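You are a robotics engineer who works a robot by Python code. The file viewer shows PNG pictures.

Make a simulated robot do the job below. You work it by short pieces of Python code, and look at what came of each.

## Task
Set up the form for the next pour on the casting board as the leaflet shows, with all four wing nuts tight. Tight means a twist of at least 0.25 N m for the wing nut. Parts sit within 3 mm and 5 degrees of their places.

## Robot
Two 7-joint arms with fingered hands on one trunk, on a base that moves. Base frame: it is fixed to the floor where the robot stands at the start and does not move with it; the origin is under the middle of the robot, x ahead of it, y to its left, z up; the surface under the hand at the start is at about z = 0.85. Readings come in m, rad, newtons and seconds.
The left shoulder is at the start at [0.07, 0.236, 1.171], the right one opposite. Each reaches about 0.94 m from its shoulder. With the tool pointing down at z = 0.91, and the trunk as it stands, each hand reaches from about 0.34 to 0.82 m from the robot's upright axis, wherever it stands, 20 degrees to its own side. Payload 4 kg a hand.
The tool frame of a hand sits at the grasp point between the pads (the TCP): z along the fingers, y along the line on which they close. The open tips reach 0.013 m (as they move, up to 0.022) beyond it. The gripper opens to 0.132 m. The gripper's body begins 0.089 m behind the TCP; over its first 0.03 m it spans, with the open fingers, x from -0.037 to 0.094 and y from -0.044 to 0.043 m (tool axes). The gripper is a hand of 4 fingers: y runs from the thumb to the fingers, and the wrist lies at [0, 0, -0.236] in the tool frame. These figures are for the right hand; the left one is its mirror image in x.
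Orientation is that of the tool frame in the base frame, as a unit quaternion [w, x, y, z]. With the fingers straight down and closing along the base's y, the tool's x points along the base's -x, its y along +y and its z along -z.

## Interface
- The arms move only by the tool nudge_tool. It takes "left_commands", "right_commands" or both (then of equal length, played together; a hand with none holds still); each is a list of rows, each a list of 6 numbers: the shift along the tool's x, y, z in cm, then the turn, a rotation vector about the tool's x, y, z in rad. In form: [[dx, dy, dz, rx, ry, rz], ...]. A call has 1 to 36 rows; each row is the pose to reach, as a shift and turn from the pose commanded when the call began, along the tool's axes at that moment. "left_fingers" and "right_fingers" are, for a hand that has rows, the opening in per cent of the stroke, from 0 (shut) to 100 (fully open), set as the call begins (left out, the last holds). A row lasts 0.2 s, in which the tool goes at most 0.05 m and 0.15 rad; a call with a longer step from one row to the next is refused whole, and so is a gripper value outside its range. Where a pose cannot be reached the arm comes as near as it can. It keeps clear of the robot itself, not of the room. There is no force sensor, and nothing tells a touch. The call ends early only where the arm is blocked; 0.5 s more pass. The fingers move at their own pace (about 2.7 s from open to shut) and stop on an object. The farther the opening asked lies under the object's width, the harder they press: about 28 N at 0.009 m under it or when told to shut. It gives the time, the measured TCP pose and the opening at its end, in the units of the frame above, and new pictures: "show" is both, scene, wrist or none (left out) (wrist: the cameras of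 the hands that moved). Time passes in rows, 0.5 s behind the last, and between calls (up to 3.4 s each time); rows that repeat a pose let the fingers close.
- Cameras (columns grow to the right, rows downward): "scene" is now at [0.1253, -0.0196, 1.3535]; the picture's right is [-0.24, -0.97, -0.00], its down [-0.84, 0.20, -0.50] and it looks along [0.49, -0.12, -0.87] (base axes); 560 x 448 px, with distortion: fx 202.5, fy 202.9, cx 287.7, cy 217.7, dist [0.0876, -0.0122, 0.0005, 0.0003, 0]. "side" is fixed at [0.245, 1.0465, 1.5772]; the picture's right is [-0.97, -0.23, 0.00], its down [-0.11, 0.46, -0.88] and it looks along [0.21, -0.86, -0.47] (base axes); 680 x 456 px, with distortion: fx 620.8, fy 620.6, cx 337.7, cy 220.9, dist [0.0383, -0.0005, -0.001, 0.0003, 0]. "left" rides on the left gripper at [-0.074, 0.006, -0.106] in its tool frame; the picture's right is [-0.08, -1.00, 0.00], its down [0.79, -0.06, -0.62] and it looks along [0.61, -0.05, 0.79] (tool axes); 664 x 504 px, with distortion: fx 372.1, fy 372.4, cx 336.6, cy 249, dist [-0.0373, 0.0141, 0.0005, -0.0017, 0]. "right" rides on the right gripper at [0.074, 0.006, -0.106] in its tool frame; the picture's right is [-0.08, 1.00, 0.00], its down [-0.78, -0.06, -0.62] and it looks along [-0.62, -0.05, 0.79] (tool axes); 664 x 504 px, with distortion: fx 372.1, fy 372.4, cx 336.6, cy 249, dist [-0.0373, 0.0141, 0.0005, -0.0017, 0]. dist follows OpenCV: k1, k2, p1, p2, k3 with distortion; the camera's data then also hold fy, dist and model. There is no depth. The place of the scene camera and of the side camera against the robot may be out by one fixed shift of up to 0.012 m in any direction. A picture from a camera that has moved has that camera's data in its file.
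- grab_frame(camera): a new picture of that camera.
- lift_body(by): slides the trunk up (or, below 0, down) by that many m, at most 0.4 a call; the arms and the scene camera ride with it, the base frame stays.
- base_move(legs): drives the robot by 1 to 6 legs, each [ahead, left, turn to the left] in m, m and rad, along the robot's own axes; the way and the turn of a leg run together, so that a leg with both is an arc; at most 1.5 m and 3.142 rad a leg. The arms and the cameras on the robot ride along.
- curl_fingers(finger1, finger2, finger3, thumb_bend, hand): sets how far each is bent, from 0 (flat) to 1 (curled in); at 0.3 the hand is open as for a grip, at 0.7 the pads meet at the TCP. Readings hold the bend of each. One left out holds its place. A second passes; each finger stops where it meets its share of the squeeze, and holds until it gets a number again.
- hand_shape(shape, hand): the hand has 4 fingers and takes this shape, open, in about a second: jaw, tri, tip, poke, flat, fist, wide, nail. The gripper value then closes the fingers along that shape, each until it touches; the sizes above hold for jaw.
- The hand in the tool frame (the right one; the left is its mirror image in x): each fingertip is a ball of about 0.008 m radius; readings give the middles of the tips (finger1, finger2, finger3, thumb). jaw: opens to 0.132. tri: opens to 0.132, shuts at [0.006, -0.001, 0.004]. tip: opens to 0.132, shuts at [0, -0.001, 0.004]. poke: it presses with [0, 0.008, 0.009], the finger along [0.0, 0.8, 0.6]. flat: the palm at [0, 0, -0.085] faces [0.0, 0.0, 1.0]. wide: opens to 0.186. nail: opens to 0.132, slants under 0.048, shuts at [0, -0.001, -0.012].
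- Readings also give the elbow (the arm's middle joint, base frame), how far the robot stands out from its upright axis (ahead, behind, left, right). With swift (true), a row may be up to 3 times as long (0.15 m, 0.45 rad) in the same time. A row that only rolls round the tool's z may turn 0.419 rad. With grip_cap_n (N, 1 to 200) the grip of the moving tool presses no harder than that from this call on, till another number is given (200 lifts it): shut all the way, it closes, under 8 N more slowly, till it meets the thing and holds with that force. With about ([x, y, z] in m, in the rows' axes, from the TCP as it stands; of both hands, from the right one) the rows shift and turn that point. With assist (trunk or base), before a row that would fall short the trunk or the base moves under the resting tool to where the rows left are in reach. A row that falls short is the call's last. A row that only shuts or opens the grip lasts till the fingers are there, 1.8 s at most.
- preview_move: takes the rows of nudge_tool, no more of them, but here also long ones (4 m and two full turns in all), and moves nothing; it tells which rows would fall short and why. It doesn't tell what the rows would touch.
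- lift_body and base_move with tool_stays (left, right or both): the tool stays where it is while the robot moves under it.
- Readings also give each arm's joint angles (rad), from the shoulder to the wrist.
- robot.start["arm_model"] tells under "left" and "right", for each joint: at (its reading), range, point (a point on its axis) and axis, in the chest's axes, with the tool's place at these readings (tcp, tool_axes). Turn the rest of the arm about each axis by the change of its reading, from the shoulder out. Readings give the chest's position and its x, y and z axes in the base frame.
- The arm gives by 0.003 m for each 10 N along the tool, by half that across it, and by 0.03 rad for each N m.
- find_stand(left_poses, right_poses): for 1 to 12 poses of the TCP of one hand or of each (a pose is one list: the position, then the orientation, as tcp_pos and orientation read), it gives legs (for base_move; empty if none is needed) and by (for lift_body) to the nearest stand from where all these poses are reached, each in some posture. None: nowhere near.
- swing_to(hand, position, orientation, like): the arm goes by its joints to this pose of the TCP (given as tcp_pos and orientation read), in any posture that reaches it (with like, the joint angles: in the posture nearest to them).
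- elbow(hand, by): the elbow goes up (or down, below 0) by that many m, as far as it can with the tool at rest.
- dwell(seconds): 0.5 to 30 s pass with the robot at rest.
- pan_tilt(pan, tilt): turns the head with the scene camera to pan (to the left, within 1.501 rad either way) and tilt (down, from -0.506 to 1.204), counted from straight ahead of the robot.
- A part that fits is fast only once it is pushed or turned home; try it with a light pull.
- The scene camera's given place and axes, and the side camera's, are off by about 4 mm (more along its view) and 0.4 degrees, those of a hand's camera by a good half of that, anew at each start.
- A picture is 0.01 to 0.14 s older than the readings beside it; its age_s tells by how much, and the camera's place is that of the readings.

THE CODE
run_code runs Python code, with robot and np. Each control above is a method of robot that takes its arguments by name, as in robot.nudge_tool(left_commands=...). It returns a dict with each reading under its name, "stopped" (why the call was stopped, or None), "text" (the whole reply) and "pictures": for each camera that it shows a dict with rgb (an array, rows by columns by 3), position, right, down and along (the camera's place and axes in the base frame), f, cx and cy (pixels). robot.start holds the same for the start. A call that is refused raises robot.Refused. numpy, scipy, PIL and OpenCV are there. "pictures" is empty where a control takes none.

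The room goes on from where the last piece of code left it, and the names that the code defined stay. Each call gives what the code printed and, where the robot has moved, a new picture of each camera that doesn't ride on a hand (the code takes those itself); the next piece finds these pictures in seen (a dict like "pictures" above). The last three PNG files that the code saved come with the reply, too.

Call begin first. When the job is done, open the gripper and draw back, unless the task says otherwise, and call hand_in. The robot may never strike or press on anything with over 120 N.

Request:
begin()

```text
The code runs in /workdir/runs/start0.
time: 0.0
left_tcp_pos: [0.4851, -0.0267, 1.1565]
left_orientation: [-0.001, 0.0, 1.0, 0.001]
left_gripper_width: 0.1316
left_shape: jaw
left_bend: [0.3, 0.3, 0.3, 0.3]
left_fingertips: [[-0.0228, 0.0734, 0.0049], [0.0003, 0.0743, 0.0047], [0.0226, 0.0738, 0.0052], [0.0002, -0.0751, 0.0038]]
left_joint angles: [2.527, 0.002, -2.014, 1.436, -1.319, 1.0, -1.801]
left_elbow: [0.2819, 0.2071, 1.4455]
right_tcp_pos: [0.4106, -0.4556, 1.1422]
right_orientation: [0.0, 0.0, 1.0, 0.0]
right_gripper_width: 0.132
right_shape: jaw
right_bend: [0.3, 0.3, 0.3, 0.3]
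right_fingertips: [[0.0229, 0.0741, 0.0047], [0.0001, 0.0741, 0.0054], [-0.0231, 0.0741, 0.0048], [-0.0001, -0.0752, 0.0035]]
right_joint angles: [-0.04, 2.402, 0.211, 1.803, -1.461, 0.834, 0.393]
right_elbow: [0.1113, -0.4666, 1.4318]
trunk travel left (down, up): [-0.65, 0.29]
robot x, y, heading: [-0.0021, 0.0008, -0.002]
stands out: [0.585, 0.288, 0.301, 0.548]
chest position: [0.004, -0.0018, 1.1704]
chest axes: [[1.0, 0.0, -0.0027], [0.0, 1.0, 0.0017], [0.0027, -0.0017, 1.0]]
head pan, tilt: [-0.239, 1.042]
at 0 s; pictures: scene, side
```

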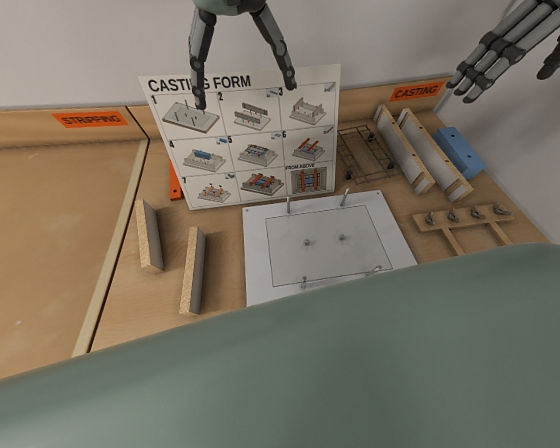

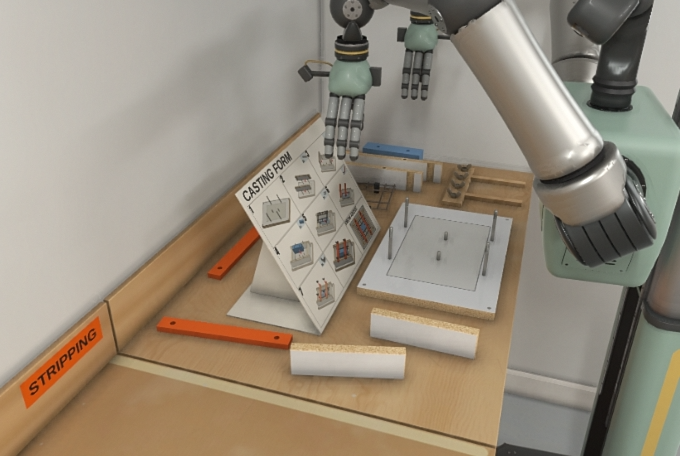

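```python
import numpy as np, cv2, json
from PIL import Image
print({k:(v if k not in('pictures','text') else None) for k,v in robot.start.items()})
print(robot.start['pictures'].keys())
for k,v in robot.start['pictures'].items():
    print(k,{a:b for a,b in v.items() if a!='rgb'})
for c in ['left','right']:
    r=robot.grab_frame(camera=c)
    print(r.keys())
    p=r['pictures'][c]
    print({a:b for a,b in p.items() if a!='rgb'})
    Image.fromarray(p['rgb']).save(f'{c}.png')
```

```text
{'stopped': None, 'text': None, 'time': 0.0, 'left_tcp_pos': [0.4851, -0.0267, 1.1565], 'left_orientation': [-0.001, 0.0, 1.0, 0.001], 'left_gripper_width': 0.1316, 'left_shape': 'jaw', 'left_bend': [0.3, 0.3, 0.3, 0.3], 'left_fingertips': [[-0.0228, 0.0734, 0.0049], [0.0003, 0.0743, 0.0047], [0.0226, 0.0738, 0.0052], [0.0002, -0.0751, 0.0038]], 'left_joint angles': [2.527, 0.002, -2.014, 1.436, -1.319, 1.0, -1.801], 'left_elbow': [0.2819, 0.2071, 1.4455], 'right_tcp_pos': [0.4106, -0.4556, 1.1422], 'right_orientation': [0.0, 0.0, 1.0, 0.0], 'right_gripper_width': 0.132, 'right_shape': 'jaw', 'right_bend': [0.3, 0.3, 0.3, 0.3], 'right_fingertips': [[0.0229, 0.0741, 0.0047], [0.0001, 0.0741, 0.0054], [-0.0231, 0.0741, 0.0048], [-0.0001, -0.0752, 0.0035]], 'right_joint angles': [-0.04, 2.402, 0.211, 1.803, -1.461, 0.834, 0.393], 'right_elbow': [0.1113, -0.4666, 1.4318], 'trunk travel left (down, up)': [-0.65, 0.29], 'robot x, y, heading': [-0.0021, 0.0008, -0.002], 'stands out': [0.585, 0.288, 0.301, 0.548], 'chest position': [0.004, -0.0018, 1.1704], 'chest axes': [[1.0, 0.0, -0.0027], [0.0, 1.0, 0.0017], [0.0027, -0.0017, 1.0]], 'head pan, tilt': [-0.239, 1.042], 'pictures': None, 'arm_model': {'left': {'at': [2.52741, 0.00244, -2.01341, 1.43623, -1.31912, 1.00077, -1.80118], 'range':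 [[-1.15192, 2.96706], [-0.40143, 2.56563], [-2.56563, 2.56563], [0.03491, 2.51327], [-1.46608, 1.46608], [-2.00713, 2.00713], [-3.00197, 3.00197]], 'point': [[0.0668, 0.1642, 0.0002], [0.0668, 0.2375, 0.0001], [0.1266, 0.2378, 0.0854], [0.2772, 0.2104, 0.2769], [0.4129, -0.0365, 0.2668], [0.4774, -0.0216, 0.2247], [0.4776, -0.0217, 0.1697]], 'axis': [[0.0, -1.0, 0.0017], [-0.8189, 0.001, 0.574], [-0.574, -0.0038, -0.8189], [0.7394, 0.4274, -0.5202], [-0.5216, -0.1251, -0.844], [-0.2283, 0.9736, -0.0032], [-0.0045, 0.0022, 1.0]], 'slides': [False, False, False, False, False, False, False], 'tcp': [0.4785, -0.0221, -0.0116], 'tool_axes': [[-1.0, 0.0, -0.0045], [0.0, 1.0, -0.0022], [0.0045, -0.0022, -1.0]]}, 'right': {'at': [-0.04067, 2.40157, 0.21066, 1.8038, -1.46136, 0.83357, 0.39287], 'range': [[-1.15192, 2.96706], [-0.40143, 2.56563], [-2.56563, 2.56563], [0.03491, 2.51327], [-1.46608, 1.46608], [-2.00713, 2.00713], [-3.00197, 3.00197]], 'point': [[0.0668, -0.1603, 0.0007], [0.0668, -0.2336, 0.0009], [0.0697, -0.3037, 0.0779], [0.1073, -0.4625, 0.2608], [0.3813, -0.3963, 0.2646], [0.4038, -0.4501, 0.2121], [0.4041, -0.4502, 0.1571]], 'axis': [[0.0, -1.0, 0.0017], [-0.9993, 0.0001, 0.0378], [0.0279, -0.6731, 0.739], [-0.184, 0.7232, 0.6656], [0.254, -0.6192, 0.743], [0.9238, 0.3829, 0.0033], [0.0045, -0.0023, -1.0]], 'slides': [False, False, False, False, False, False, False], 'tcp': [0.4049, -0.4506, -0.0243], 'tool_axes': [[-1.0, -0.0001, -0.0045], [-0.0001, 1.0, -0.0023], [0.0045, -0.0023, -1.0]]}}}
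dict_keys(['scene', 'right', 'left', 'side'])
scene {'position': array([ 0.1253, -0.0196,  1.3535]), 'right': array([-0.2364, -0.9717, -0.001 ]), 'down': array([-0.8407,  0.205 , -0.5012]), 'along': array([ 0.4872, -0.1177, -0.8653]), 'f': 202.5, 'cx': 287.7, 'cy': 217.7, 'fy': 202.9, 'dist': array([ 0.0876, -0.0122,  0.0005,  0.0003,  0.    ]), 'model': 'radial', 'age_s': 0.028}
right {'position': array([ 0.3378, -0.4488,  1.2483]), 'right': array([7.78e-02, 9.97e-01, 2.00e-04]), 'down': array([ 0.7841, -0.0612,  0.6177]), 'along': array([ 0.6159, -0.0478, -0.7865]), 'f': 372.1, 'cx': 336.6, 'cy': 249.0, 'fy': 372.4, 'dist': array([-0.0373,  0.0141,  0.0005, -0.0017,  0.    ]), 'model': 'radial', 'age_s': 0.037}
left {'position': array([ 0.56  , -0.0207,  1.2606]), 'right': array([ 0.0785, -0.9969, -0.0029]), 'down': array([-0.7849, -0.0636,  0.6163]), 'along': array([-0.6147, -0.0461, -0.7875]), 'f': 372.1, 'cx': 336.6, 'cy': 249.0, 'fy': 372.4, 'dist': array([-0.0373,  0.0141,  0.0005, -0.0017,  0.    ]), 'model': 'radial', 'age_s': 0.036}
side {'position': array([0.245 , 1.0465, 1.5772]), 'right': array([-0.9723, -0.2338,  0.    ]), 'down': array([-0.1106,  0.4598, -0.8811]), 'along': array([ 0.206 , -0.8567, -0.4729]), 'f': 620.8, 'cx': 337.7, 'cy': 220.9, 'fy': 620.6, 'dist': array([ 0.0383, -0.0005, -0.001 ,  0.0003,  0.    ]), 'model': 'radial', 'age_s': 0.099}
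dict_keys(['stopped', 'text', 'taken', 'pictures'])
{'position': array([ 0.56  , -0.0207,  1.2606]), 'right': array([ 0.0785, -0.9969, -0.0029]), 'down': array([-0.7849, -0.0636,  0.6163]), 'along': array([-0.6147, -0.0461, -0.7875]), 'f': 372.1, 'cx': 336.6, 'cy': 249.0, 'fy': 372.4, 'dist': array([-0.0373,  0.0141,  0.0005, -0.0017,  0.    ]), 'model': 'radial', 'age_s': 0.036}
dict_keys(['stopped', 'text', 'taken', 'pictures'])
{'position': array([ 0.3378, -0.4488,  1.2483]), 'right': array([7.78e-02, 9.97e-01, 2.00e-04]), 'down': array([ 0.7841, -0.0612,  0.6177]), 'along': array([ 0.6159, -0.0478, -0.7865]), 'f': 372.1, 'cx': 336.6, 'cy': 249.0, 'fy': 372.4, 'dist': array([-0.0373,  0.0141,  0.0005, -0.0017,  0.    ]), 'model': 'radial', 'age_s': 0.037}
at 0 s; pictures: left.png, right.png
```

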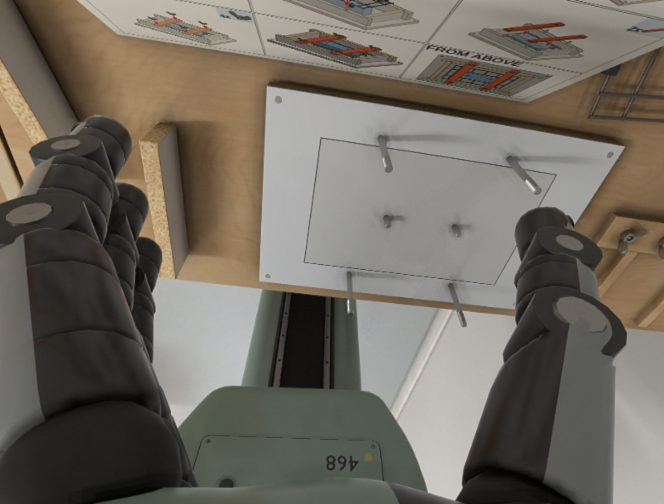

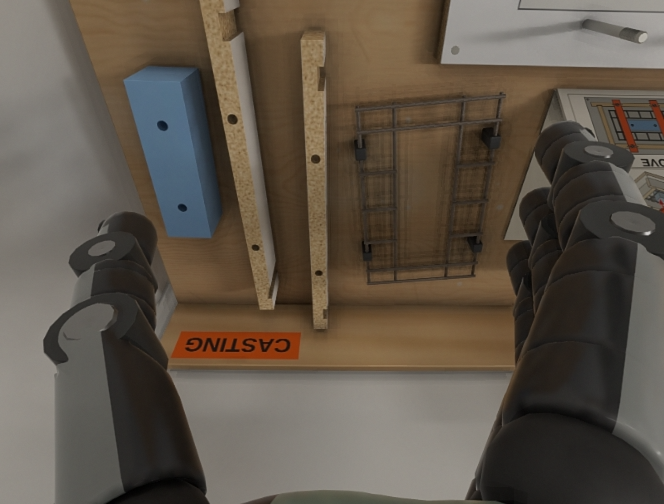

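```python
from scipy.spatial.transform import Rotation as Rot, Slerp
import os, pickle
S=dict(robot.start)
def upd(r):
    for k,v in r.items():
        if k not in('pictures','text'): S[k]=v
    return r
def q2R(q): return Rot.from_quat([q[1],q[2],q[3],q[0]]).as_matrix()
def R2q(R):
    q=Rot.from_matrix(R).as_quat(); return [float(q[3]),float(q[0]),float(q[1]),float(q[2])]
def pose(h): return np.array(S[h+'_tcp_pos']), q2R(S[h+'_orientation'])
def Kd(p):
    return np.array([[p['f'],0,p['cx']],[0,p.get('fy',p['f']),p['cy']],[0,0,1.]]), np.array(p.get('dist',np.zeros(5)),float)
def camR(p):
    M=np.array([p['right'],p['down'],p['along']],float)
    u,s,vt=np.linalg.svd(M); return u@vt
def proj(p,X):
    X=np.atleast_2d(np.array(X,float)); K,d=Kd(p)
    Xc=(X-p['position'])@camR(p).T
    uv,_=cv2.projectPoints(Xc,np.zeros(3),np.zeros(3),K,d)
    return uv.reshape(-1,2)
def ray(p,uv):
    K,d=Kd(p)
    n=cv2.undistortPointsIter(np.array(uv,float).reshape(-1,1,2),K,d,None,None,(cv2.TERM_CRITERIA_COUNT|cv2.TERM_CRITERIA_EPS,50,1e-9)).reshape(-1,2)
    v=np.c_[n,np.ones(len(n))]@camR(p)
    return v/np.linalg.norm(v,axis=1,keepdims=True)
def onz(p,uv,z):
    v=ray(p,uv); t=(z-p['position'][2])/v[:,2]
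    return p['position']+v*t[:,None]
def tri(obs):
    A=np.zeros((3,3));b=np.zeros(3)
    for p,uv in obs:
        v=ray(p,uv)[0]; M=np.eye(3)-np.outer(v,v); A+=M; b+=M@p['position']
    X=np.linalg.solve(A,b)
    return X,[np.round(proj(p,X)[0]-np.array(uv),1).tolist() for p,uv in obs]
def crop(p,box,s=3,name='c.png',grid=True,marks=None):
    im=p['rgb'] if isinstance(p,dict) else p
    x0,y0,x1,y1=box
    c=cv2.resize(np.ascontiguousarray(im[y0:y1,x0:x1]),None,fx=s,fy=s,interpolation=cv2.INTER_CUBIC)
    if grid:
        st=20 if s<=5 else 10
        if s<=2: st=50
        for x in range((x0//st+1)*st,x1,st):
            X=int((x-x0+0.5)*s); cv2.line(c,(X,0),(X,8),(255,255,0),1); cv2.putText(c,str(x),(X-12,20),0,0.38,(255,255,0),1)
        for y in range((y0//st+1)*st,y1,st):
            Y=int((y-y0+0.5)*s); cv2.line(c,(0,Y),(8,Y),(255,255,0),1); cv2.putText(c,str(y),(10,Y+4),0,0.38,(255,255,0),1)
    if marks is not None:
        for m in marks:
            cv2.drawMarker(c,(int(round((m[0]-x0+0.5)*s)),int(round((m[1]-y0+0.5)*s))),(255,0,0),cv2.MARKER_CROSS,9,1)
    if name: Image.fromarray(c).save(name)
    return c
P={}
def grab(c,name=None,save=True):
    r=robot.grab_frame(camera=c); p=r['pictures'][c]
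    if name: P[name]=p
    if save: Image.fromarray(p['rgb']).save(f'{name or c}.png')
    return p
for k,v in robot.start['pictures'].items(): P[k+'0']=v
crop(P['scene0'],(130,55,350,215),5,'a.png')
crop(P['side0'],(140,100,560,400),3,'b.png')
crop(P['scene0'],(320,80,540,280),5,'c.png')
```

```text
at 0 s; pictures: a.png, b.png, c.png
```

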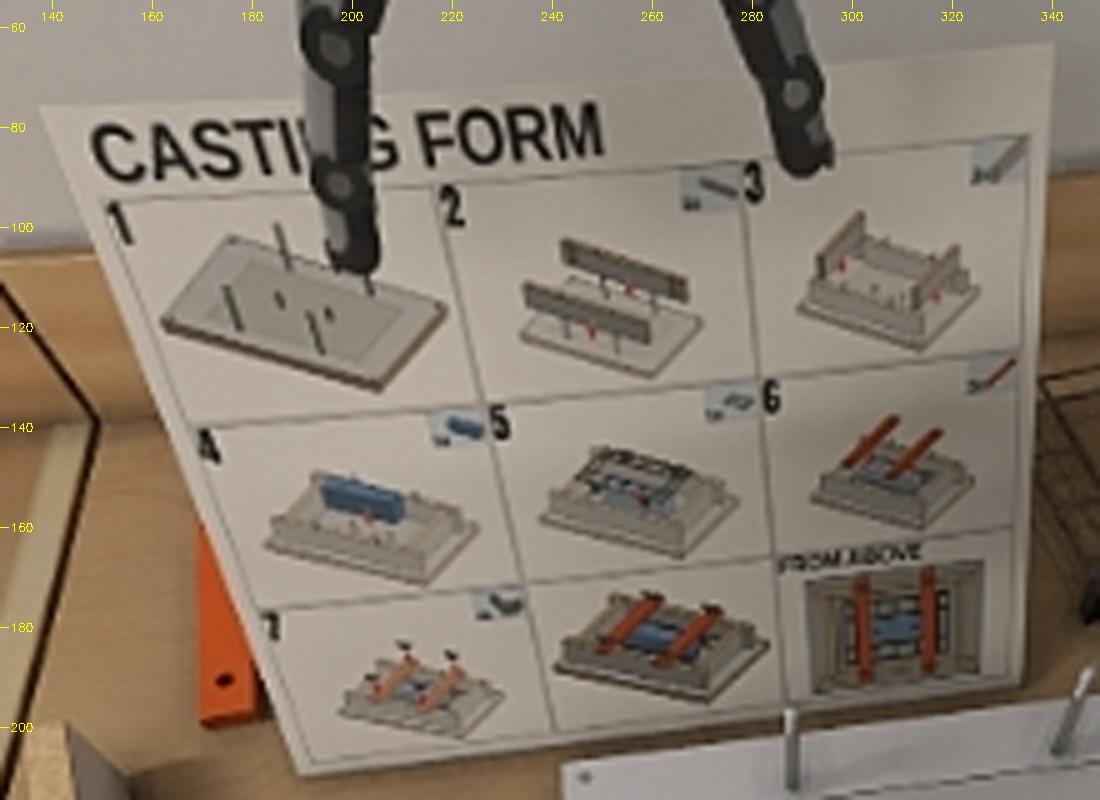

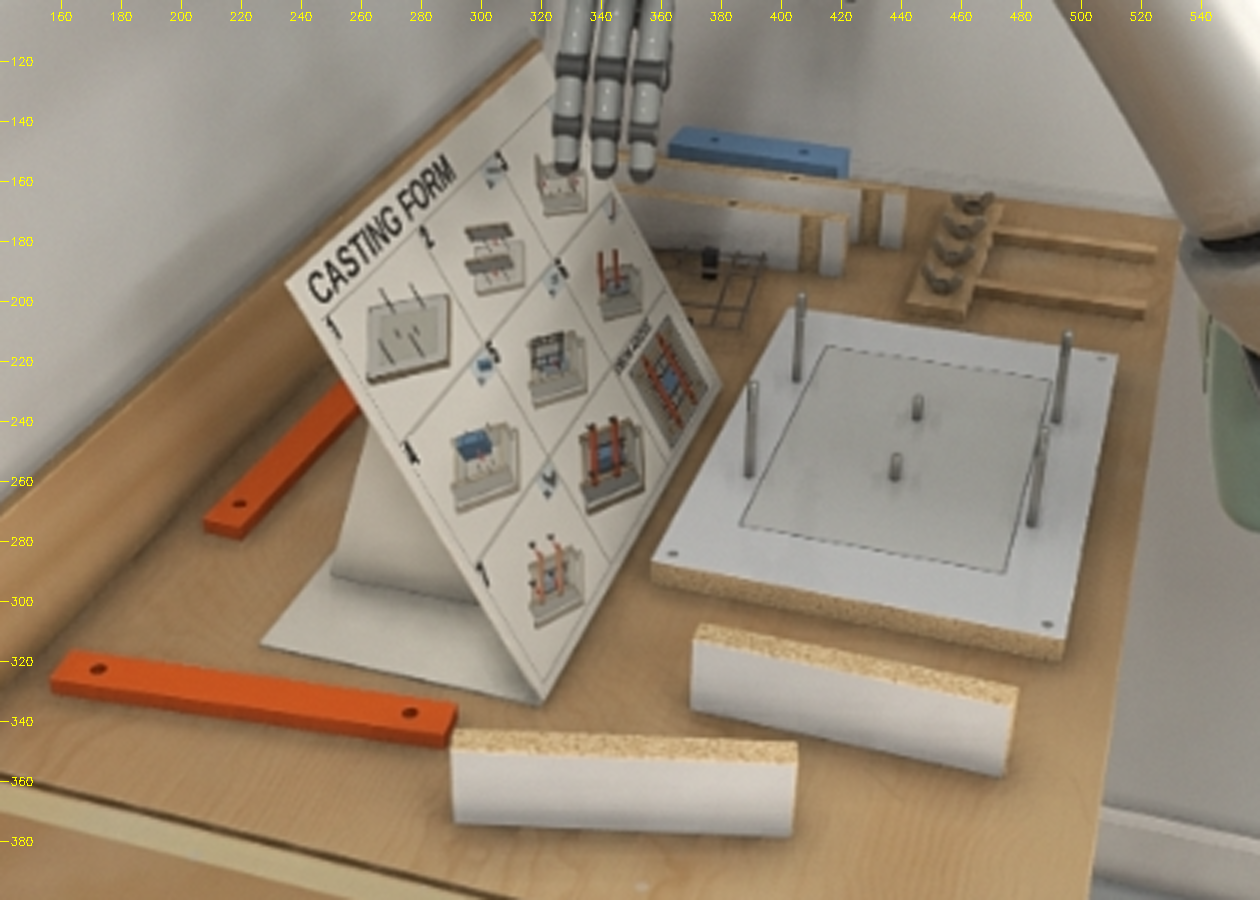

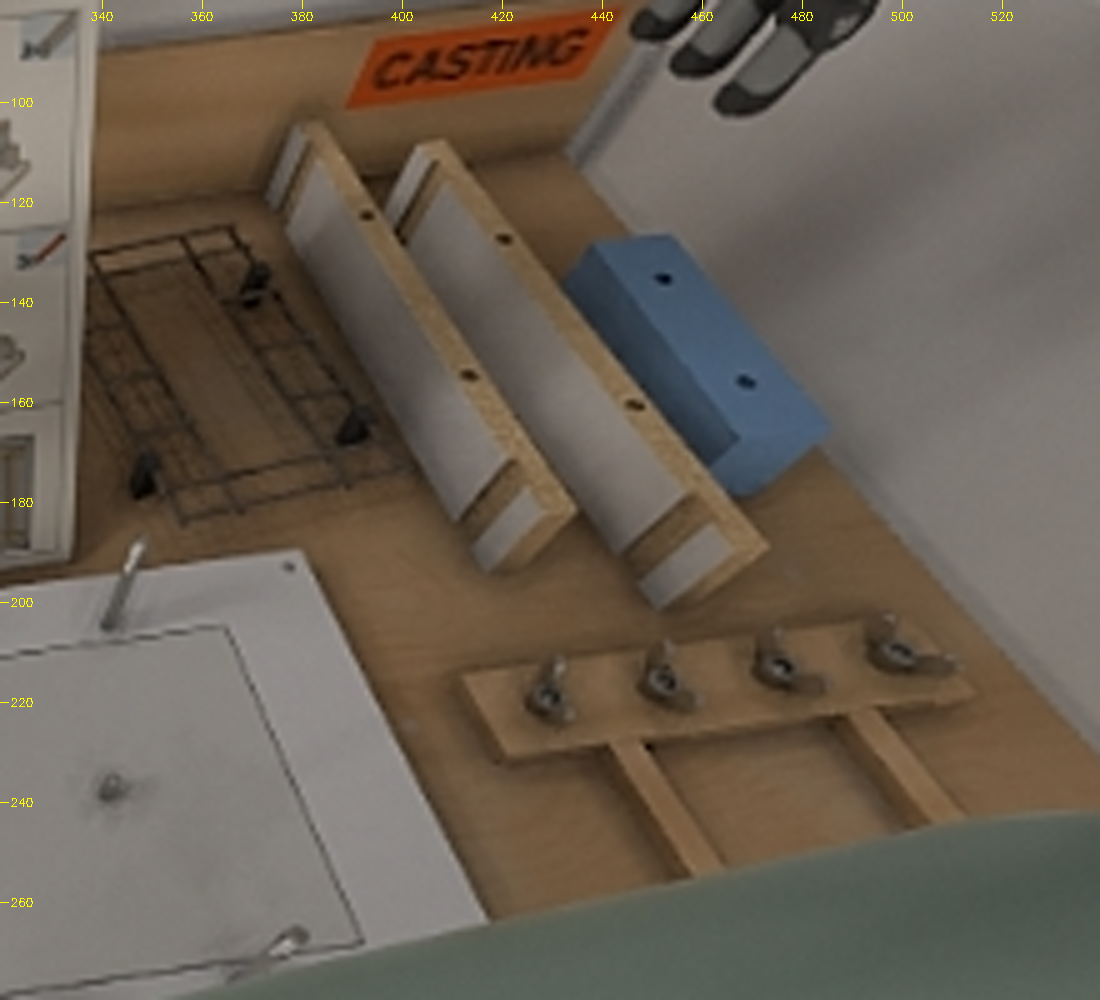

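```python
sc,sd,L0,R0=P['scene0'],P['side0'],P['left0'],P['right0']
def c5(x,y,x0,y0,s): return (x/s+x0-0.5,y/s+y0-0.5)
sdp=lambda x,y:c5(x,y,140,100,3)
print('stud far-left top',tri([(sc,(288,197)),(sd,sdp(753,383)),(L0,(388,170))]))
print('stud far-right top',tri([(sc,(347,189)),(sd,sdp(801,296)),(L0,(538,191))]))
print('stud near-left top',tri([(sc,(304,278)),(sd,sdp(1044,427)),(L0,(351,312))]))
print('stud near-right top',tri([(sc,(378,267)),(sd,sdp(1068,333)),(L0,(463,324))]))
print('board corner far-left',tri([(sc,(242.5,208)),(sd,sdp(652,562)),(L0,(267,86))]))
print('board corner far-right',tri([(sc,(380,190)),(sd,sdp(786,308)),(L0,(625,146))]))
print('leaflet top-left',tri([(sc,(138,76)),(sd,sdp(285,283))]))
print('leaflet bot-left',tri([(sc,(189,209)),(sd,sdp(542,704))]))
print('leaflet top-right',tri([(sc,(340,64)),(sd,sdp(540,42))]))
print('leaflet bot-right',tri([(sc,(334,191)),(sd,sdp(722,385))]))
for n,uv in dict(barA1=sdp(98,669),barA2=sdp(410,713),barB1=sdp(240,504),stand=sdp(260,643),tableedge1=sdp(1090,890),tableedge2=sdp(1175,220),back=(118,354),).items():
    print(n,onz(sd,uv,0.85).round(3),onz(sd,uv,0.862).round(3))
for n,uv in dict(e1=sdp(452,738),e2=sdp(797,752),f1=sdp(697,632),f2=sdp(1015,695)).items():
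    print(n,onz(sd,uv,0.90).round(3))
for n,uv in dict(w1a=(315,159),w1b=(318,272),w2a=(232,119),w2b=(255,247),b1=(162,125),b2=(182,208)).items():
    print(n,onz(R0,uv,0.90).round(3))
for uv in [(429,219),(452,216),(475,213),(499,210)]: print(onz(sc,uv,0.88).round(3))
print(onz(sc,(433,111),0.85))
```

```text
stud far-left top (array([ 0.40771274, -0.08456632,  0.94990796]), [[-1.6, 0.8], [-2.0, 0.7], [5.8, 5.1]])
stud far-right top (array([ 0.39600204, -0.23428   ,  0.94705878]), [[-1.1, 1.4], [-2.3, 0.8], [4.8, 5.7]])
stud near-left top (array([ 0.21107148, -0.07008565,  0.94766593]), [[-1.4, 1.8], [-3.1, 1.5], [3.8, 4.6]])
stud near-right top (array([ 0.19761732, -0.21863241,  0.94598537]), [[-1.4, 2.4], [-2.8, 1.2], [4.3, 4.5]])
board corner far-left (array([0.45356942, 0.03560605, 0.87464225]), [[-1.7, 0.9], [-2.3, -0.3], [5.6, 3.8]])
board corner far-right (array([ 0.42143509, -0.36365086,  0.87024765]), [[-1.8, 1.2], [-1.6, 1.0], [6.9, 5.1]])
leaflet top-left (array([0.63914903, 0.16157101, 1.12089857]), [[0.4, 1.7], [-0.7, -1.5]])
leaflet bot-left (array([0.49026569, 0.177586  , 0.86186424]), [[0.0, 1.6], [-1.8, -1.7]])
leaflet top-right (array([ 0.59814771, -0.25022614,  1.12720005]), [[0.4, -1.6], [0.3, 1.1]])
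leaflet bot-right (array([ 0.45321175, -0.24120106,  0.86369805]), [[-0.1, 1.4], [-1.2, -1.3]])
barA1 [[0.771 0.198 0.85 ]] [[0.763 0.212 0.862]]
barA2 [[0.566 0.194 0.85 ]] [[0.561 0.208 0.862]]
barB1 [[ 0.761 -0.003  0.85 ]] [[0.753 0.015 0.862]]
stand [[0.683 0.149 0.85 ]] [[0.675 0.164 0.862]]
tableedge1 [[0.162 0.25  0.85 ]] [[0.163 0.263 0.862]]
tableedge2 [[ 0.088 -0.685  0.85 ]] [[ 0.091 -0.657  0.862]]
back [[0.822 0.302 0.85 ]] [[0.813 0.315 0.862]]
e1 [[0.514 0.268 0.9  ]]
e2 [[0.325 0.235 0.9  ]]
f1 [[0.399 0.139 0.9  ]]
f2 [[0.21  0.155 0.9  ]]
w1a [[ 0.495 -0.483  0.9  ]]
w1b [[ 0.645 -0.496  0.9  ]]
w2a [[ 0.448 -0.556  0.9  ]]
w2b [[ 0.6   -0.566  0.9  ]]
b1 [[ 0.448 -0.624  0.9  ]]
b2 [[ 0.54  -0.635  0.9  ]]
[[ 0.301 -0.439  0.88 ]]
[[ 0.296 -0.498  0.88 ]]
[[ 0.291 -0.557  0.88 ]]
[[ 0.286 -0.617  0.88 ]]
[[ 0.73451851 -0.73857524  0.85      ]]
at 0 s; pictures: none, as the robot has not moved
```

```python
r=upd(robot.base_move(legs=[[-0.2,0,0]]))
print(r['text'])
r=upd(robot.pan_tilt(pan=-0.1,tilt=0.6))
P['s1']=r['pictures']['scene']
crop(P['s1'],(130,90,430,330),4,'a.png')
```

```text
time: 2.2
left_tcp_pos: [0.2847, -0.0248, 1.1561]
left_orientation: [-0.001, -0.001, 1.0, 0.001]
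left_gripper_width: 0.1316
left_shape: jaw
left_bend: [0.3, 0.3, 0.3, 0.3]
left_fingertips: [[-0.0228, 0.0734, 0.0049], [0.0003, 0.0743, 0.0047], [0.0226, 0.0738, 0.0052], [0.0002, -0.0751, 0.0038]]
left_joint angles: [2.527, 0.0, -2.016, 1.433, -1.319, 1.004, -1.805]
left_elbow: [0.0798, 0.2062, 1.4472]
right_tcp_pos: [0.2114, -0.4549, 1.1423]
right_orientation: [0.0, -0.001, 1.0, 0.0]
right_gripper_width: 0.132
right_shape: jaw
right_bend: [0.3, 0.3, 0.3, 0.3]
right_fingertips: [[0.0229, 0.0741, 0.0047], [0.0001, 0.0741, 0.0054], [-0.0231, 0.0741, 0.0048], [-0.0001, -0.0752, 0.0035]]
right_joint angles: [-0.044, 2.402, 0.209, 1.801, -1.461, 0.834, 0.391]
right_elbow: [-0.0852, -0.4643, 1.4333]
trunk travel left (down, up): [-0.65, 0.29]
robot x, y, heading: [-0.2019, -0.0022, 0.0]
stands out: [0.585, 0.288, 0.301, 0.548]
chest position: [-0.1983, -0.0018, 1.1702]
chest axes: [[1.0, 0.0012, -0.0023], [-0.0012, 1.0, 0.0017], [0.0023, -0.0017, 1.0]]
head pan, tilt: [-0.239, 1.042]
at 3 s; pictures: scene, side, a.png
```

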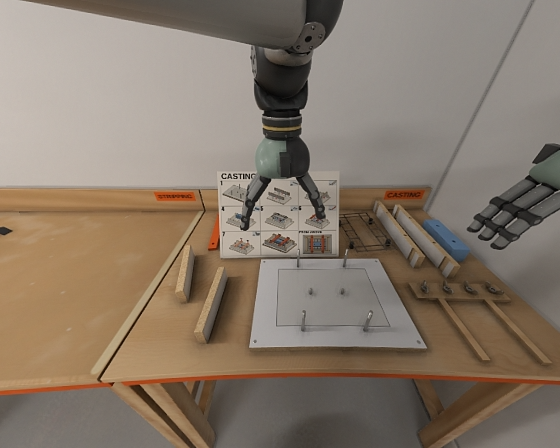

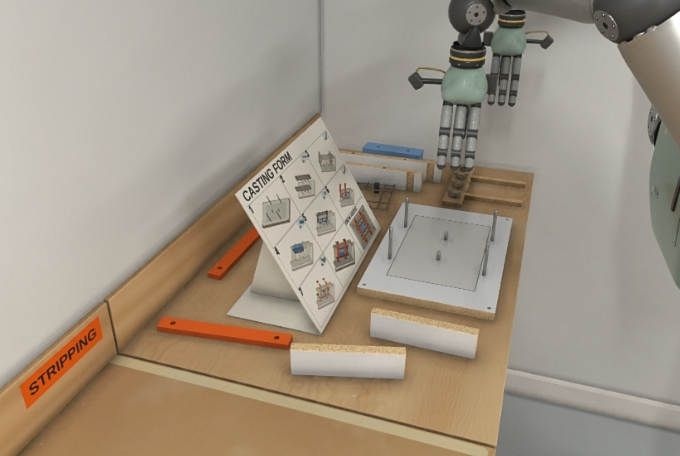

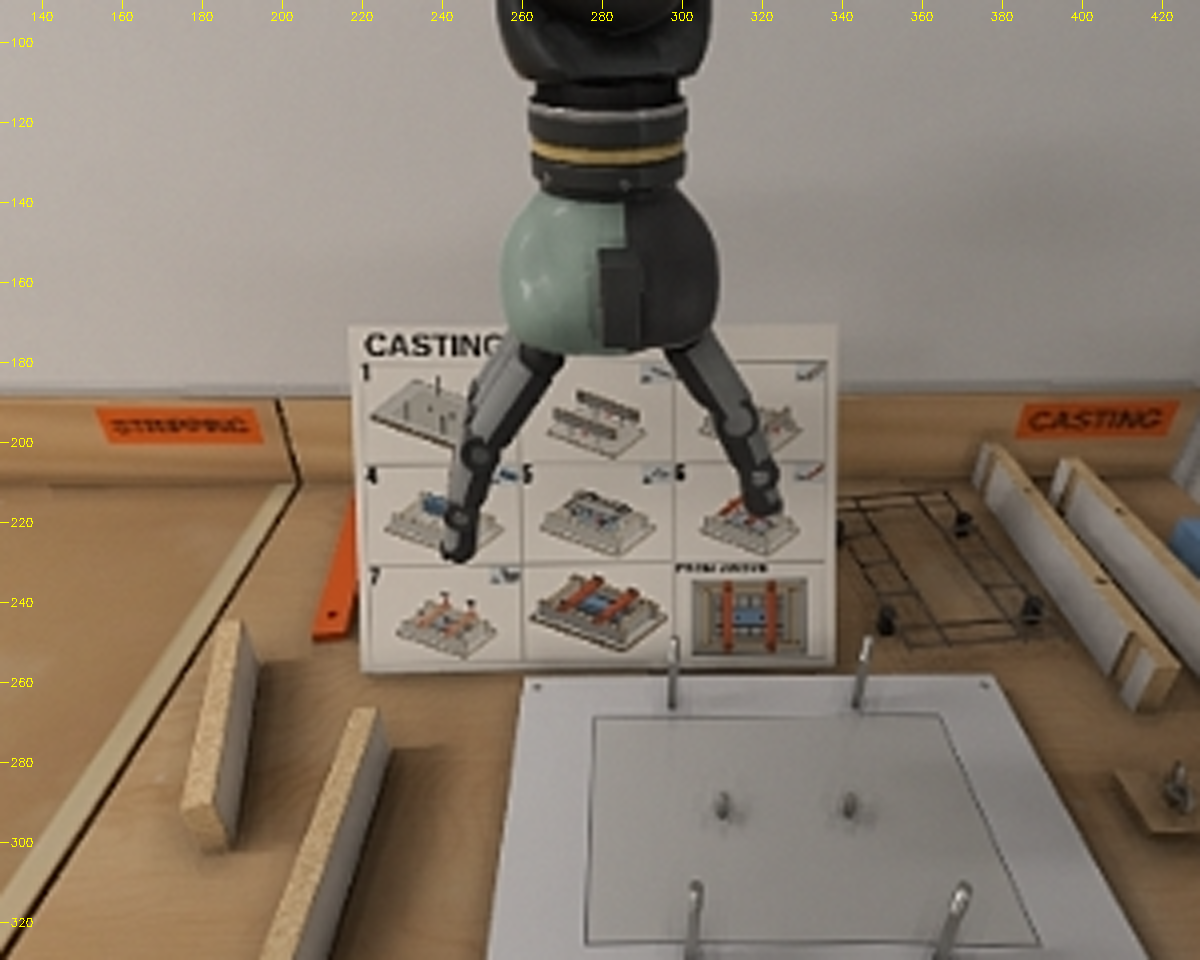

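```python
RD=np.array([[-1,0,0],[0,1,0],[0,0,-1.]])
def Rz(a): return Rot.from_euler('z',a,degrees=True).as_matrix()
def Ry(a): return Rot.from_euler('y',a,degrees=True).as_matrix()
def Rx(a): return Rot.from_euler('x',a,degrees=True).as_matrix()
CMD={h:pose(h) for h in('left','right')}
def sync(h=None):
    for k in ([h] if h else ['left','right']): CMD[k]=pose(k)
def rows_for(h,wps,step=0.04,rstep=0.13):
    p0,R0_=CMD[h]; rows=[]; pa,Ra=p0,R0_
    for pb,Rb in wps:
        pb=np.array(pb,float)
        dr=Rot.from_matrix(Ra.T@Rb).as_rotvec()
        n=max(1,int(np.ceil(max(np.linalg.norm(pb-pa)/step,np.linalg.norm(dr)/rstep)-1e-6)))
        for i in range(1,n+1):
            p=pa+(pb-pa)*i/n; R=Ra@Rot.from_rotvec(dr*i/n).as_matrix()
            rows.append((p,R))
        pa,Ra=pb,Rb
    return rows
def rel(h,ab):
    p0,R0_=CMD[h]
    return [[float(x) for x in np.r_[R0_.T@(p-p0)*100,Rot.from_matrix(R0_.T@R).as_rotvec()]] for p,R in ab]
def err(h):
    p,R=pose(h); pc,Rc=CMD[h]
    return ((p-pc)*1000).round(1),np.degrees(Rot.from_matrix(R@Rc.T).as_rotvec()).round(2)
def play(h,ab,fingers=None,verbose=True,**kw):
    r=None
    while ab:
        # keep chunks to <36 rows and under ~2.8 rad from the start
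        n=0
        while n<min(36,len(ab)) and Rot.from_matrix(CMD[h][1].T@ab[n][1]).magnitude()<2.9: n+=1
        ch,ab=ab[:n],ab[n:]
        a={h+'_commands':rel(h,ch)}
        if fingers is not None: a[h+'_fingers']=float(fingers)
        r=upd(robot.nudge_tool(**a,**kw))
        CMD[h]=(np.array(ch[-1][0]),ch[-1][1])
        e=err(h)
        if r['stopped'] or 'short' in r['text']:
            print('STOP',r['stopped'],'err',e); print(r['text'][:700]); sync(h); return r
    if verbose: print(h,'at',S[h+'_tcp_pos'],'err',*err(h),'w',S[h+'_gripper_width'],'t',S['time'])
    return r
def go(h,p=None,R=None,fingers=None,step=0.04,rstep=0.13,hold=0,**kw):
    p=CMD[h][0] if p is None else np.array(p,float); R=CMD[h][1] if R is None else R
    ab=rows_for(h,[(p,R)],step,rstep); ab+= [ab[-1]]*hold
    return play(h,ab,fingers,**kw)
def path(h,wps,fingers=None,step=0.04,rstep=0.13,hold=0,**kw):
    ab=rows_for(h,wps,step,rstep); ab+= [ab[-1]]*hold
    return play(h,ab,fingers,**kw)
def dmove(h,d,**kw): return go(h,CMD[h][0]+np.array(d,float),**kw)
def prev(h,wps):
    r=robot.preview_move(**{h+'_commands':rel(h,[(np.array(p,float),R) for p,R in wps])}); print(r['text']); return r
sync()
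prev('left',[((0.25,0.30,1.16),RD)])
prev('right',[((0.33,-0.10,1.12),Ry(-15)@RD)])
```

```text
every row is in reach
left fingertips at the last pose, as now bent (base frame): [[0.272, 0.374, 1.155], [0.249, 0.375, 1.155], [0.226, 0.375, 1.155], [0.249, 0.225, 1.156]]
right hand would fall short: row 1 (row 1: joint 2, 5 at its end (1 is at the shoulder); short by 0.061 m and 0.052 rad; no clear posture reaches the last pose from here; it does with the base 0.1 m ahead and 0.0 to the left; it does with the tool turned by [0.175, 0.192, 0.052] rad about the base axes; with assist the robot looks for a place from which the rows are in reach)
right fingertips at the last pose, as now bent (base frame): [[0.308, -0.024, 1.111], [0.33, -0.024, 1.116], [0.352, -0.024, 1.122], [0.33, -0.173, 1.117]]
at 3 s; pictures: scene, side
```

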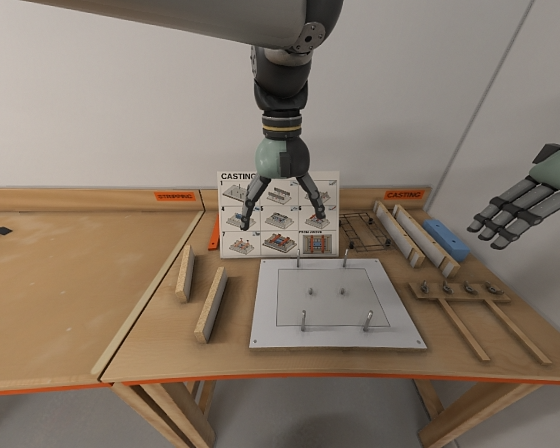

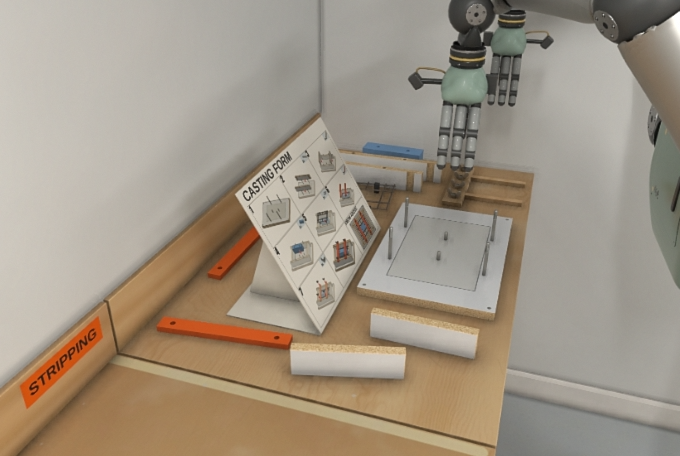

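```python
AM=robot.start['arm_model']
from scipy.optimize import least_squares
def rodr(a,t):
    K=np.array([[0,-a[2],a[1]],[a[2],0,-a[0]],[-a[1],a[0],0]]); return np.eye(3)+np.sin(t)*K+(1-np.cos(t))*K@K
AMn={h:dict(at=np.array(m['at']),rng=np.array(m['range']),pt=np.array(m['point']),ax=np.array(m['axis'])/np.linalg.norm(m['axis'],axis=1,keepdims=True),tcp=np.array(m['tcp']),R=np.array(m['tool_axes']).T) for h,m in AM.items()}
def fk(h,q,jac=False):
    m=AMn[h]; R=np.eye(3); t=np.zeros(3); pts=[];axs=[]
    for i in range(7):
        pts.append(R@m['pt'][i]+t); axs.append(R@m['ax'][i])
        Ri=rodr(m['ax'][i],q[i]-m['at'][i]); ti=m['pt'][i]-Ri@m['pt'][i]
        t=R@ti+t; R=R@Ri
    p=R@m['tcp']+t; Rt=R@m['R']
    if jac:
        pts=np.array(pts);axs=np.array(axs)
        return p,Rt,pts,np.r_[np.cross(axs,p-pts).T,axs.T]
    return p,Rt,np.array(pts)
def chest(): return np.array(S['chest position']),np.array(S['chest axes']).T
def ik(h,p,R,q0,ch=None,it=120,center=0.15):
    cp,cR=ch or chest(); m=AMn[h]
    pt=cR.T@(np.array(p)-cp); Rt=cR.T@R; q=np.array(q0,float)
    lo,hi=m['rng'].T; mid=(lo+hi)/2; half=(hi-lo)/2
    for k in range(it):
        pp,RR,pts,J=fk(h,q,True)
        e=np.r_[pt-pp,0.3*Rot.from_matrix(Rt@RR.T).as_rotvec()]; J=J.copy(); J[3:]*=0.3
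        Jp=J.T@np.linalg.inv(J@J.T+1e-4*np.eye(6))
        u=(q-mid)/half
        dq=Jp@e+((np.eye(7)-np.linalg.pinv(J)@J)@(-center*u**5) if k<it-10 else 0)
        s=np.abs(dq).max()
        if s>0.25: dq*=0.25/s
        q=np.clip(q+dq,lo,hi)
    pp,RR,pts=fk(h,q)
    e=np.linalg.norm(pt-pp)+0.3*Rot.from_matrix(Rt@RR.T).magnitude()
    return q,e,np.min(np.minimum(q-lo,hi-q)),cR@pts[3]+cp
def iks(h,p,R,ch=None,n=12,seed=0):
    rs=np.random.RandomState(seed); lo,hi=AMn[h]['rng'].T; out=[]
    for i in range(n):
        q0=S[h+'_joint angles'] if i==0 else lo+(hi-lo)*(0.1+0.8*rs.rand(7))
        q,e,mg,el=ik(h,p,R,q0,ch)
        if e<0.003 and not any(np.abs(q-o[0]).max()<0.3 for o in out): out.append((q,mg,el))
    return sorted(out,key=lambda o:-o[1])
for h in ('left','right'):
    p,R,_=fk(h,S[h+'_joint angles']); cp,cR=chest(); print(cR@p+cp,S[h+'_tcp_pos'])
np.set_printoptions(precision=4,suppress=True,linewidth=160)
for dz in (0,0.15,0.28):
    ch=(chest()[0]+[0,0,dz],np.eye(3))
    for yaw in (0,90,-90,180):
        o=iks('right',(0.3,-0.15,0.95),Rz(yaw)@RD,ch,n=8)
        print(dz,yaw,[(a.round(2).tolist(),round(b,2),c.round(2).tolist()) for a,b,c in o[:2]])
```

```text
[ 0.28190532 -0.02445915  1.15667685] [0.2851, -0.0248, 1.156]
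[ 0.20828368 -0.45228799  1.14285062] [0.2119, -0.4549, 1.1424]
0 0 []
0 90 [([2.15, 0.52, -2.06, 1.9, -1.23, 0.41, -0.24], np.float64(0.23), [0.14, -0.38, 1.33])]
0 -90 []
0 180 [([2.15, 0.52, -2.07, 1.9, -1.23, 0.41, -1.81], np.float64(0.24), [0.14, -0.38, 1.33])]
0.15 0 []
0.15 90 [([1.75, 0.53, -2.0, 1.82, -1.2, 0.07, -0.3], np.float64(0.26), [0.18, -0.39, 1.36])]
0.15 -90 []
0.15 180 [([1.76, 0.53, -2.02, 1.83, -1.19, 0.07, -1.87], np.float64(0.28), [0.18, -0.39, 1.37])]
0.28 0 [([1.36, 0.51, -1.87, 1.59, -1.17, -0.19, 1.07], np.float64(0.29), [0.18, -0.38, 1.38]), ([0.18, 0.04, -0.32, 1.7, 0.32, -1.87, -1.57], np.float64(0.13), [-0.04, -0.24, 1.11])]
0.28 90 [([1.36, 0.51, -1.87, 1.59, -1.17, -0.19, -0.5], np.float64(0.29), [0.18, -0.38, 1.38]), ([0.18, -0.2, 0.09, 1.66, -0.71, -1.9, -2.52], np.float64(0.1), [-0.04, -0.17, 1.12])]
0.28 -90 [([0.16, 0.0, -0.26, 1.7, 0.16, -1.87, 0.1], np.float64(0.14), [-0.04, -0.23, 1.11])]
0.28 180 [([1.39, 0.5, -1.92, 1.6, -1.14, -0.16, -2.05], np.float64(0.33), [0.18, -0.38, 1.38]), ([0.15, -0.02, -0.21, 1.71, 0.04, -1.87, 1.74], np.float64(0.14), [-0.04, -0.22, 1.11])]
at 3 s; pictures: none, as the robot has not moved
```

```python
r=upd(robot.lift_body(by=0.27)); sync()
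r=upd(robot.base_move(legs=[[0,0.15,0]])); sync()
print(r['text'])
r=upd(robot.pan_tilt(pan=-0.9,tilt=0.7)); P['s2']=r['pictures']['scene']
crop(P['s2'],(0,0,560,448),2,'a.png')
for h,p in (('right',(0.25,-0.15,1.25)),('left',(0.25,0.42,1.25))):
    o=iks(h,p,RD,n=16)
    print(h,[(a.round(2).tolist(),round(b,2),c.round(2).tolist()) for a,b,c in o])
```

```text
time: 9.2
left_tcp_pos: [0.2853, 0.1233, 1.4272]
left_orientation: [-0.001, 0.002, 1.0, -0.001]
left_gripper_width: 0.1316
left_shape: jaw
left_bend: [0.3, 0.3, 0.3, 0.3]
left_fingertips: [[-0.0228, 0.0734, 0.0049], [0.0003, 0.0743, 0.0047], [0.0226, 0.0738, 0.0052], [0.0002, -0.0751, 0.0038]]
left_joint angles: [2.534, -0.003, -2.018, 1.428, -1.323, 1.011, -1.81]
left_elbow: [0.078, 0.351, 1.7138]
right_tcp_pos: [0.2102, -0.305, 1.413]
right_orientation: [-0.001, 0.001, 1.0, -0.001]
right_gripper_width: 0.132
right_shape: jaw
right_bend: [0.3, 0.3, 0.3, 0.3]
right_fingertips: [[0.0229, 0.0741, 0.0047], [0.0001, 0.0741, 0.0054], [-0.0231, 0.0741, 0.0048], [-0.0001, -0.0752, 0.0035]]
right_joint angles: [-0.04, 2.405, 0.209, 1.798, -1.468, 0.838, 0.382]
right_elbow: [-0.0897, -0.3173, 1.6979]
trunk travel left (down, up): [-0.917, 0.023]
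robot x, y, heading: [-0.2019, 0.1476, -0.005]
stands out: [0.586, 0.288, 0.305, 0.543]
chest position: [-0.1948, 0.1482, 1.4376]
chest axes: [[1.0, -0.0026, -0.0028], [0.0026, 1.0, -0.001], [0.0028, 0.001, 1.0]]
head pan, tilt: [-0.098, 0.602]
right [([-0.53, 2.38, 0.58, 2.12, -1.09, 0.51, 1.11], np.float64(0.18), [0.02, -0.32, 1.65]), ([2.35, 0.93, -2.16, 2.08, -1.41, 0.41, 1.05], np.float64(0.05), [0.04, -0.35, 1.59])]
left [([-0.55, 2.41, 0.63, 2.13, -1.08, 0.51, -1.95], np.float64(0.15), [0.04, 0.6, 1.66]), ([2.34, 0.88, -2.14, 2.1, -1.38, 0.42, -2.01], np.float64(0.08), [0.06, 0.63, 1.59])]
at 11 s; pictures: scene, side, a.png
```

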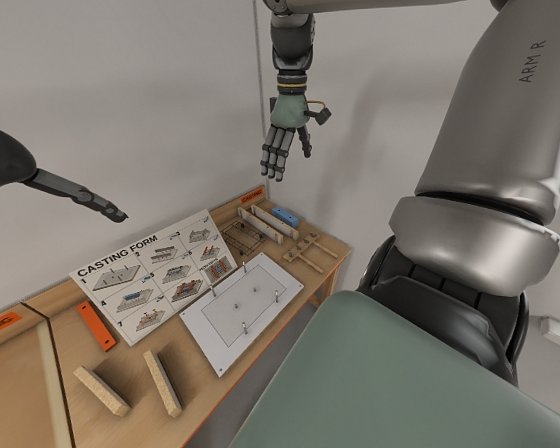

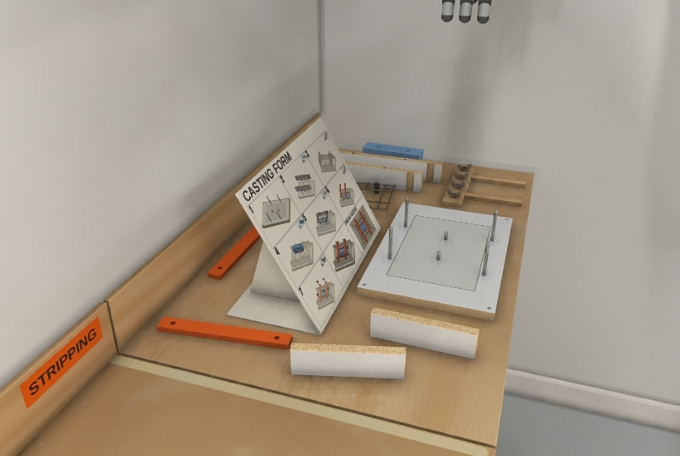

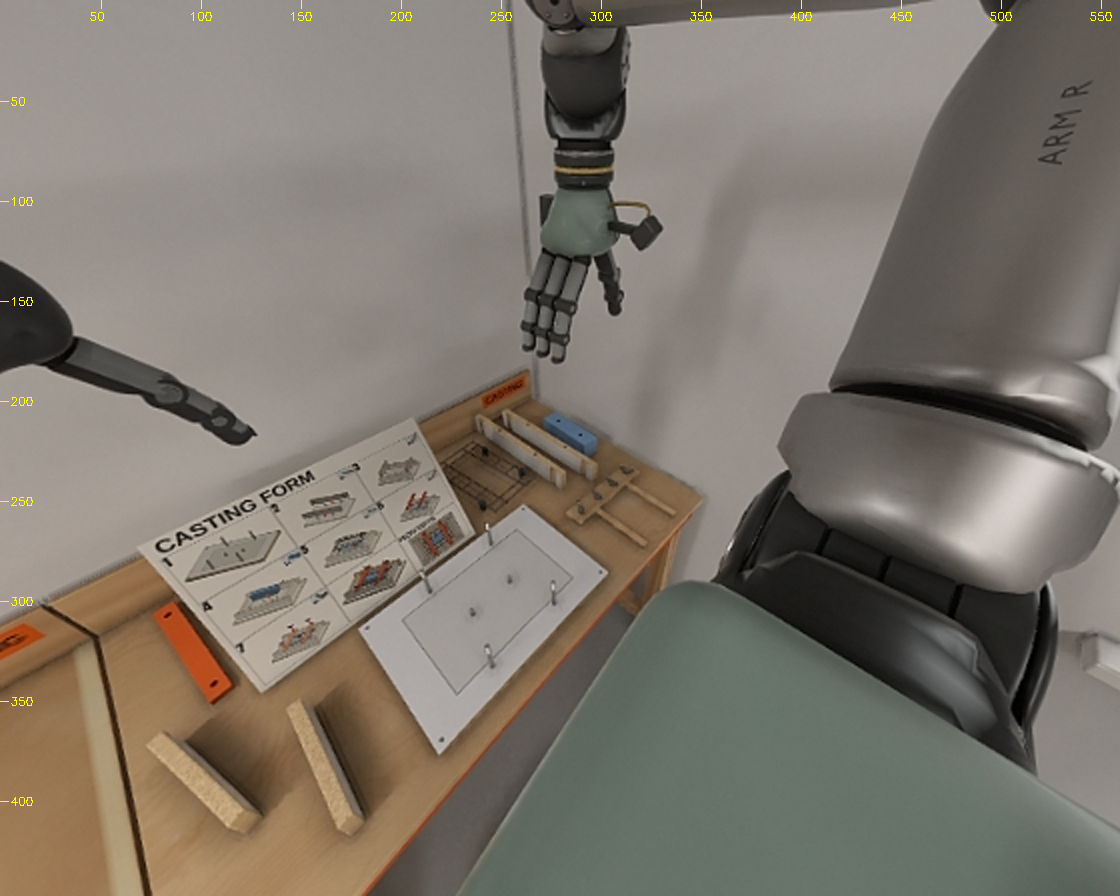

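```python
r=go('left',(0.25,0.50,1.25),RD)
print(S['left_joint angles'])
o=iks('right',(0.30,-0.10,1.15),Ry(-20)@RD,n=16)
print([(a.round(2).tolist(),round(b,2),c.round(2).tolist()) for a,b,c in o])
prev('right',[((0.30,-0.10,1.15),Ry(-20)@RD)])
```

```text
left at [0.2457, 0.496, 1.2503] err [-4.3 -4.   0.3] [ 0.11  0.11 -0.23] w 0.1317 t 14.1
[2.587, 0.962, -2.48, 2.073, -1.319, 0.445, -2.225]
[([2.16, 0.86, -2.28, 2.23, -1.05, -0.19, 1.26], np.float64(0.28), [0.08, -0.33, 1.56]), ([1.89, 0.96, -1.92, 2.22, -1.27, -0.24, 1.22], np.float64(0.2), [0.08, -0.35, 1.5]), ([-0.84, 2.39, 0.65, 2.24, -0.88, -0.15, 1.3], np.float64(0.17), [0.08, -0.31, 1.6])]
every row is in reach
right fingertips at the last pose, as now bent (base frame): [[0.279, -0.027, 1.138], [0.301, -0.027, 1.146], [0.322, -0.027, 1.154], [0.3, -0.176, 1.147]]
at 14 s; pictures: scene, side
```

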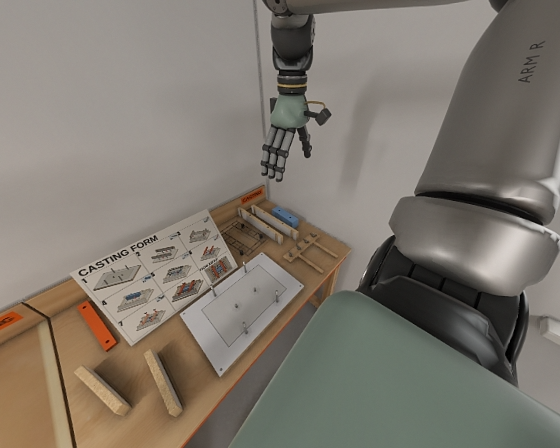

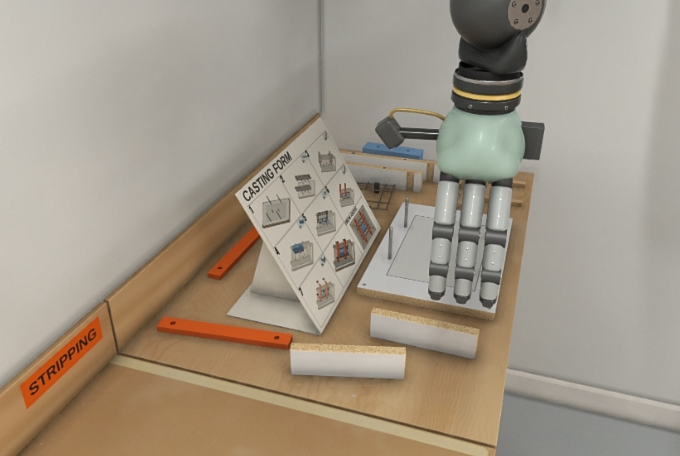

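```python
sync()
r=go('left',(0.05,0.62,1.15),Rz(30)@RD)
print(S['left_joint angles'])
def swing(h,p,R,like=None):
    kw={} if like is None else dict(like=[float(x) for x in like])
    r=upd(robot.swing_to(hand=h,position=[float(x) for x in p],orientation=R2q(R),**kw))
    CMD[h]=(np.array(p,float),R); print('swing',r['stopped'],err(h),S[h+'_joint angles'],S['time']); return r
swing('right',(0.30,-0.10,1.15),Ry(-20)@RD,[2.16,0.86,-2.28,2.23,-1.05,-0.19,1.26])
r=upd(robot.pan_tilt(pan=-0.4,tilt=0.8))
p=grab('right','r1')
```

```text
STOP None err (array([139.2, -81.9,  65.8]), array([ -0.03,   0.11, -20.71]))
time: 15.9
left_tcp_pos: [0.1892, 0.5381, 1.2158]
left_orientation: [-0.001, -0.081, 0.997, 0.0]
left_gripper_width: 0.1317
left_shape: jaw
left_bend: [0.3, 0.3, 0.3, 0.3]
left_fingertips: [[-0.0228, 0.0734, 0.0049], [0.0003, 0.0743, 0.0047], [0.0226, 0.0738, 0.0052], [0.0002, -0.0751, 0.0038]]
left_joint angles: [2.691, 1.23, -2.555, 2.222, -1.468, 0.309, -2.138]
left_elbow: [-0.0459, 0.7002, 1.5459]
left hand out of reach, approached as far as the arm can: row 3 (row 3: joint 3, 5 at its end (1 is at the shoulder); short by 0.032 m and 0.07 rad)
right_tcp_pos: [0.2106, -0.3077, 1.4129]
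right_orientation: [-0.001, 0.002, 1.0, 0.001]
right_gripper_width: 0.132
right_shape: jaw
right_bend: [0
[2.691, 1.23, -2.555, 2.222, -1.468, 0.309, -2.138]
swing None (array([-0.9, -0.2, -0.5]), array([ 0.13,  0.19, -0.09])) [2.114, 0.885, -2.211, 2.243, -1.103, -0.195, 1.271] 21.9
at 23 s; pictures: scene, side, r1.png
```

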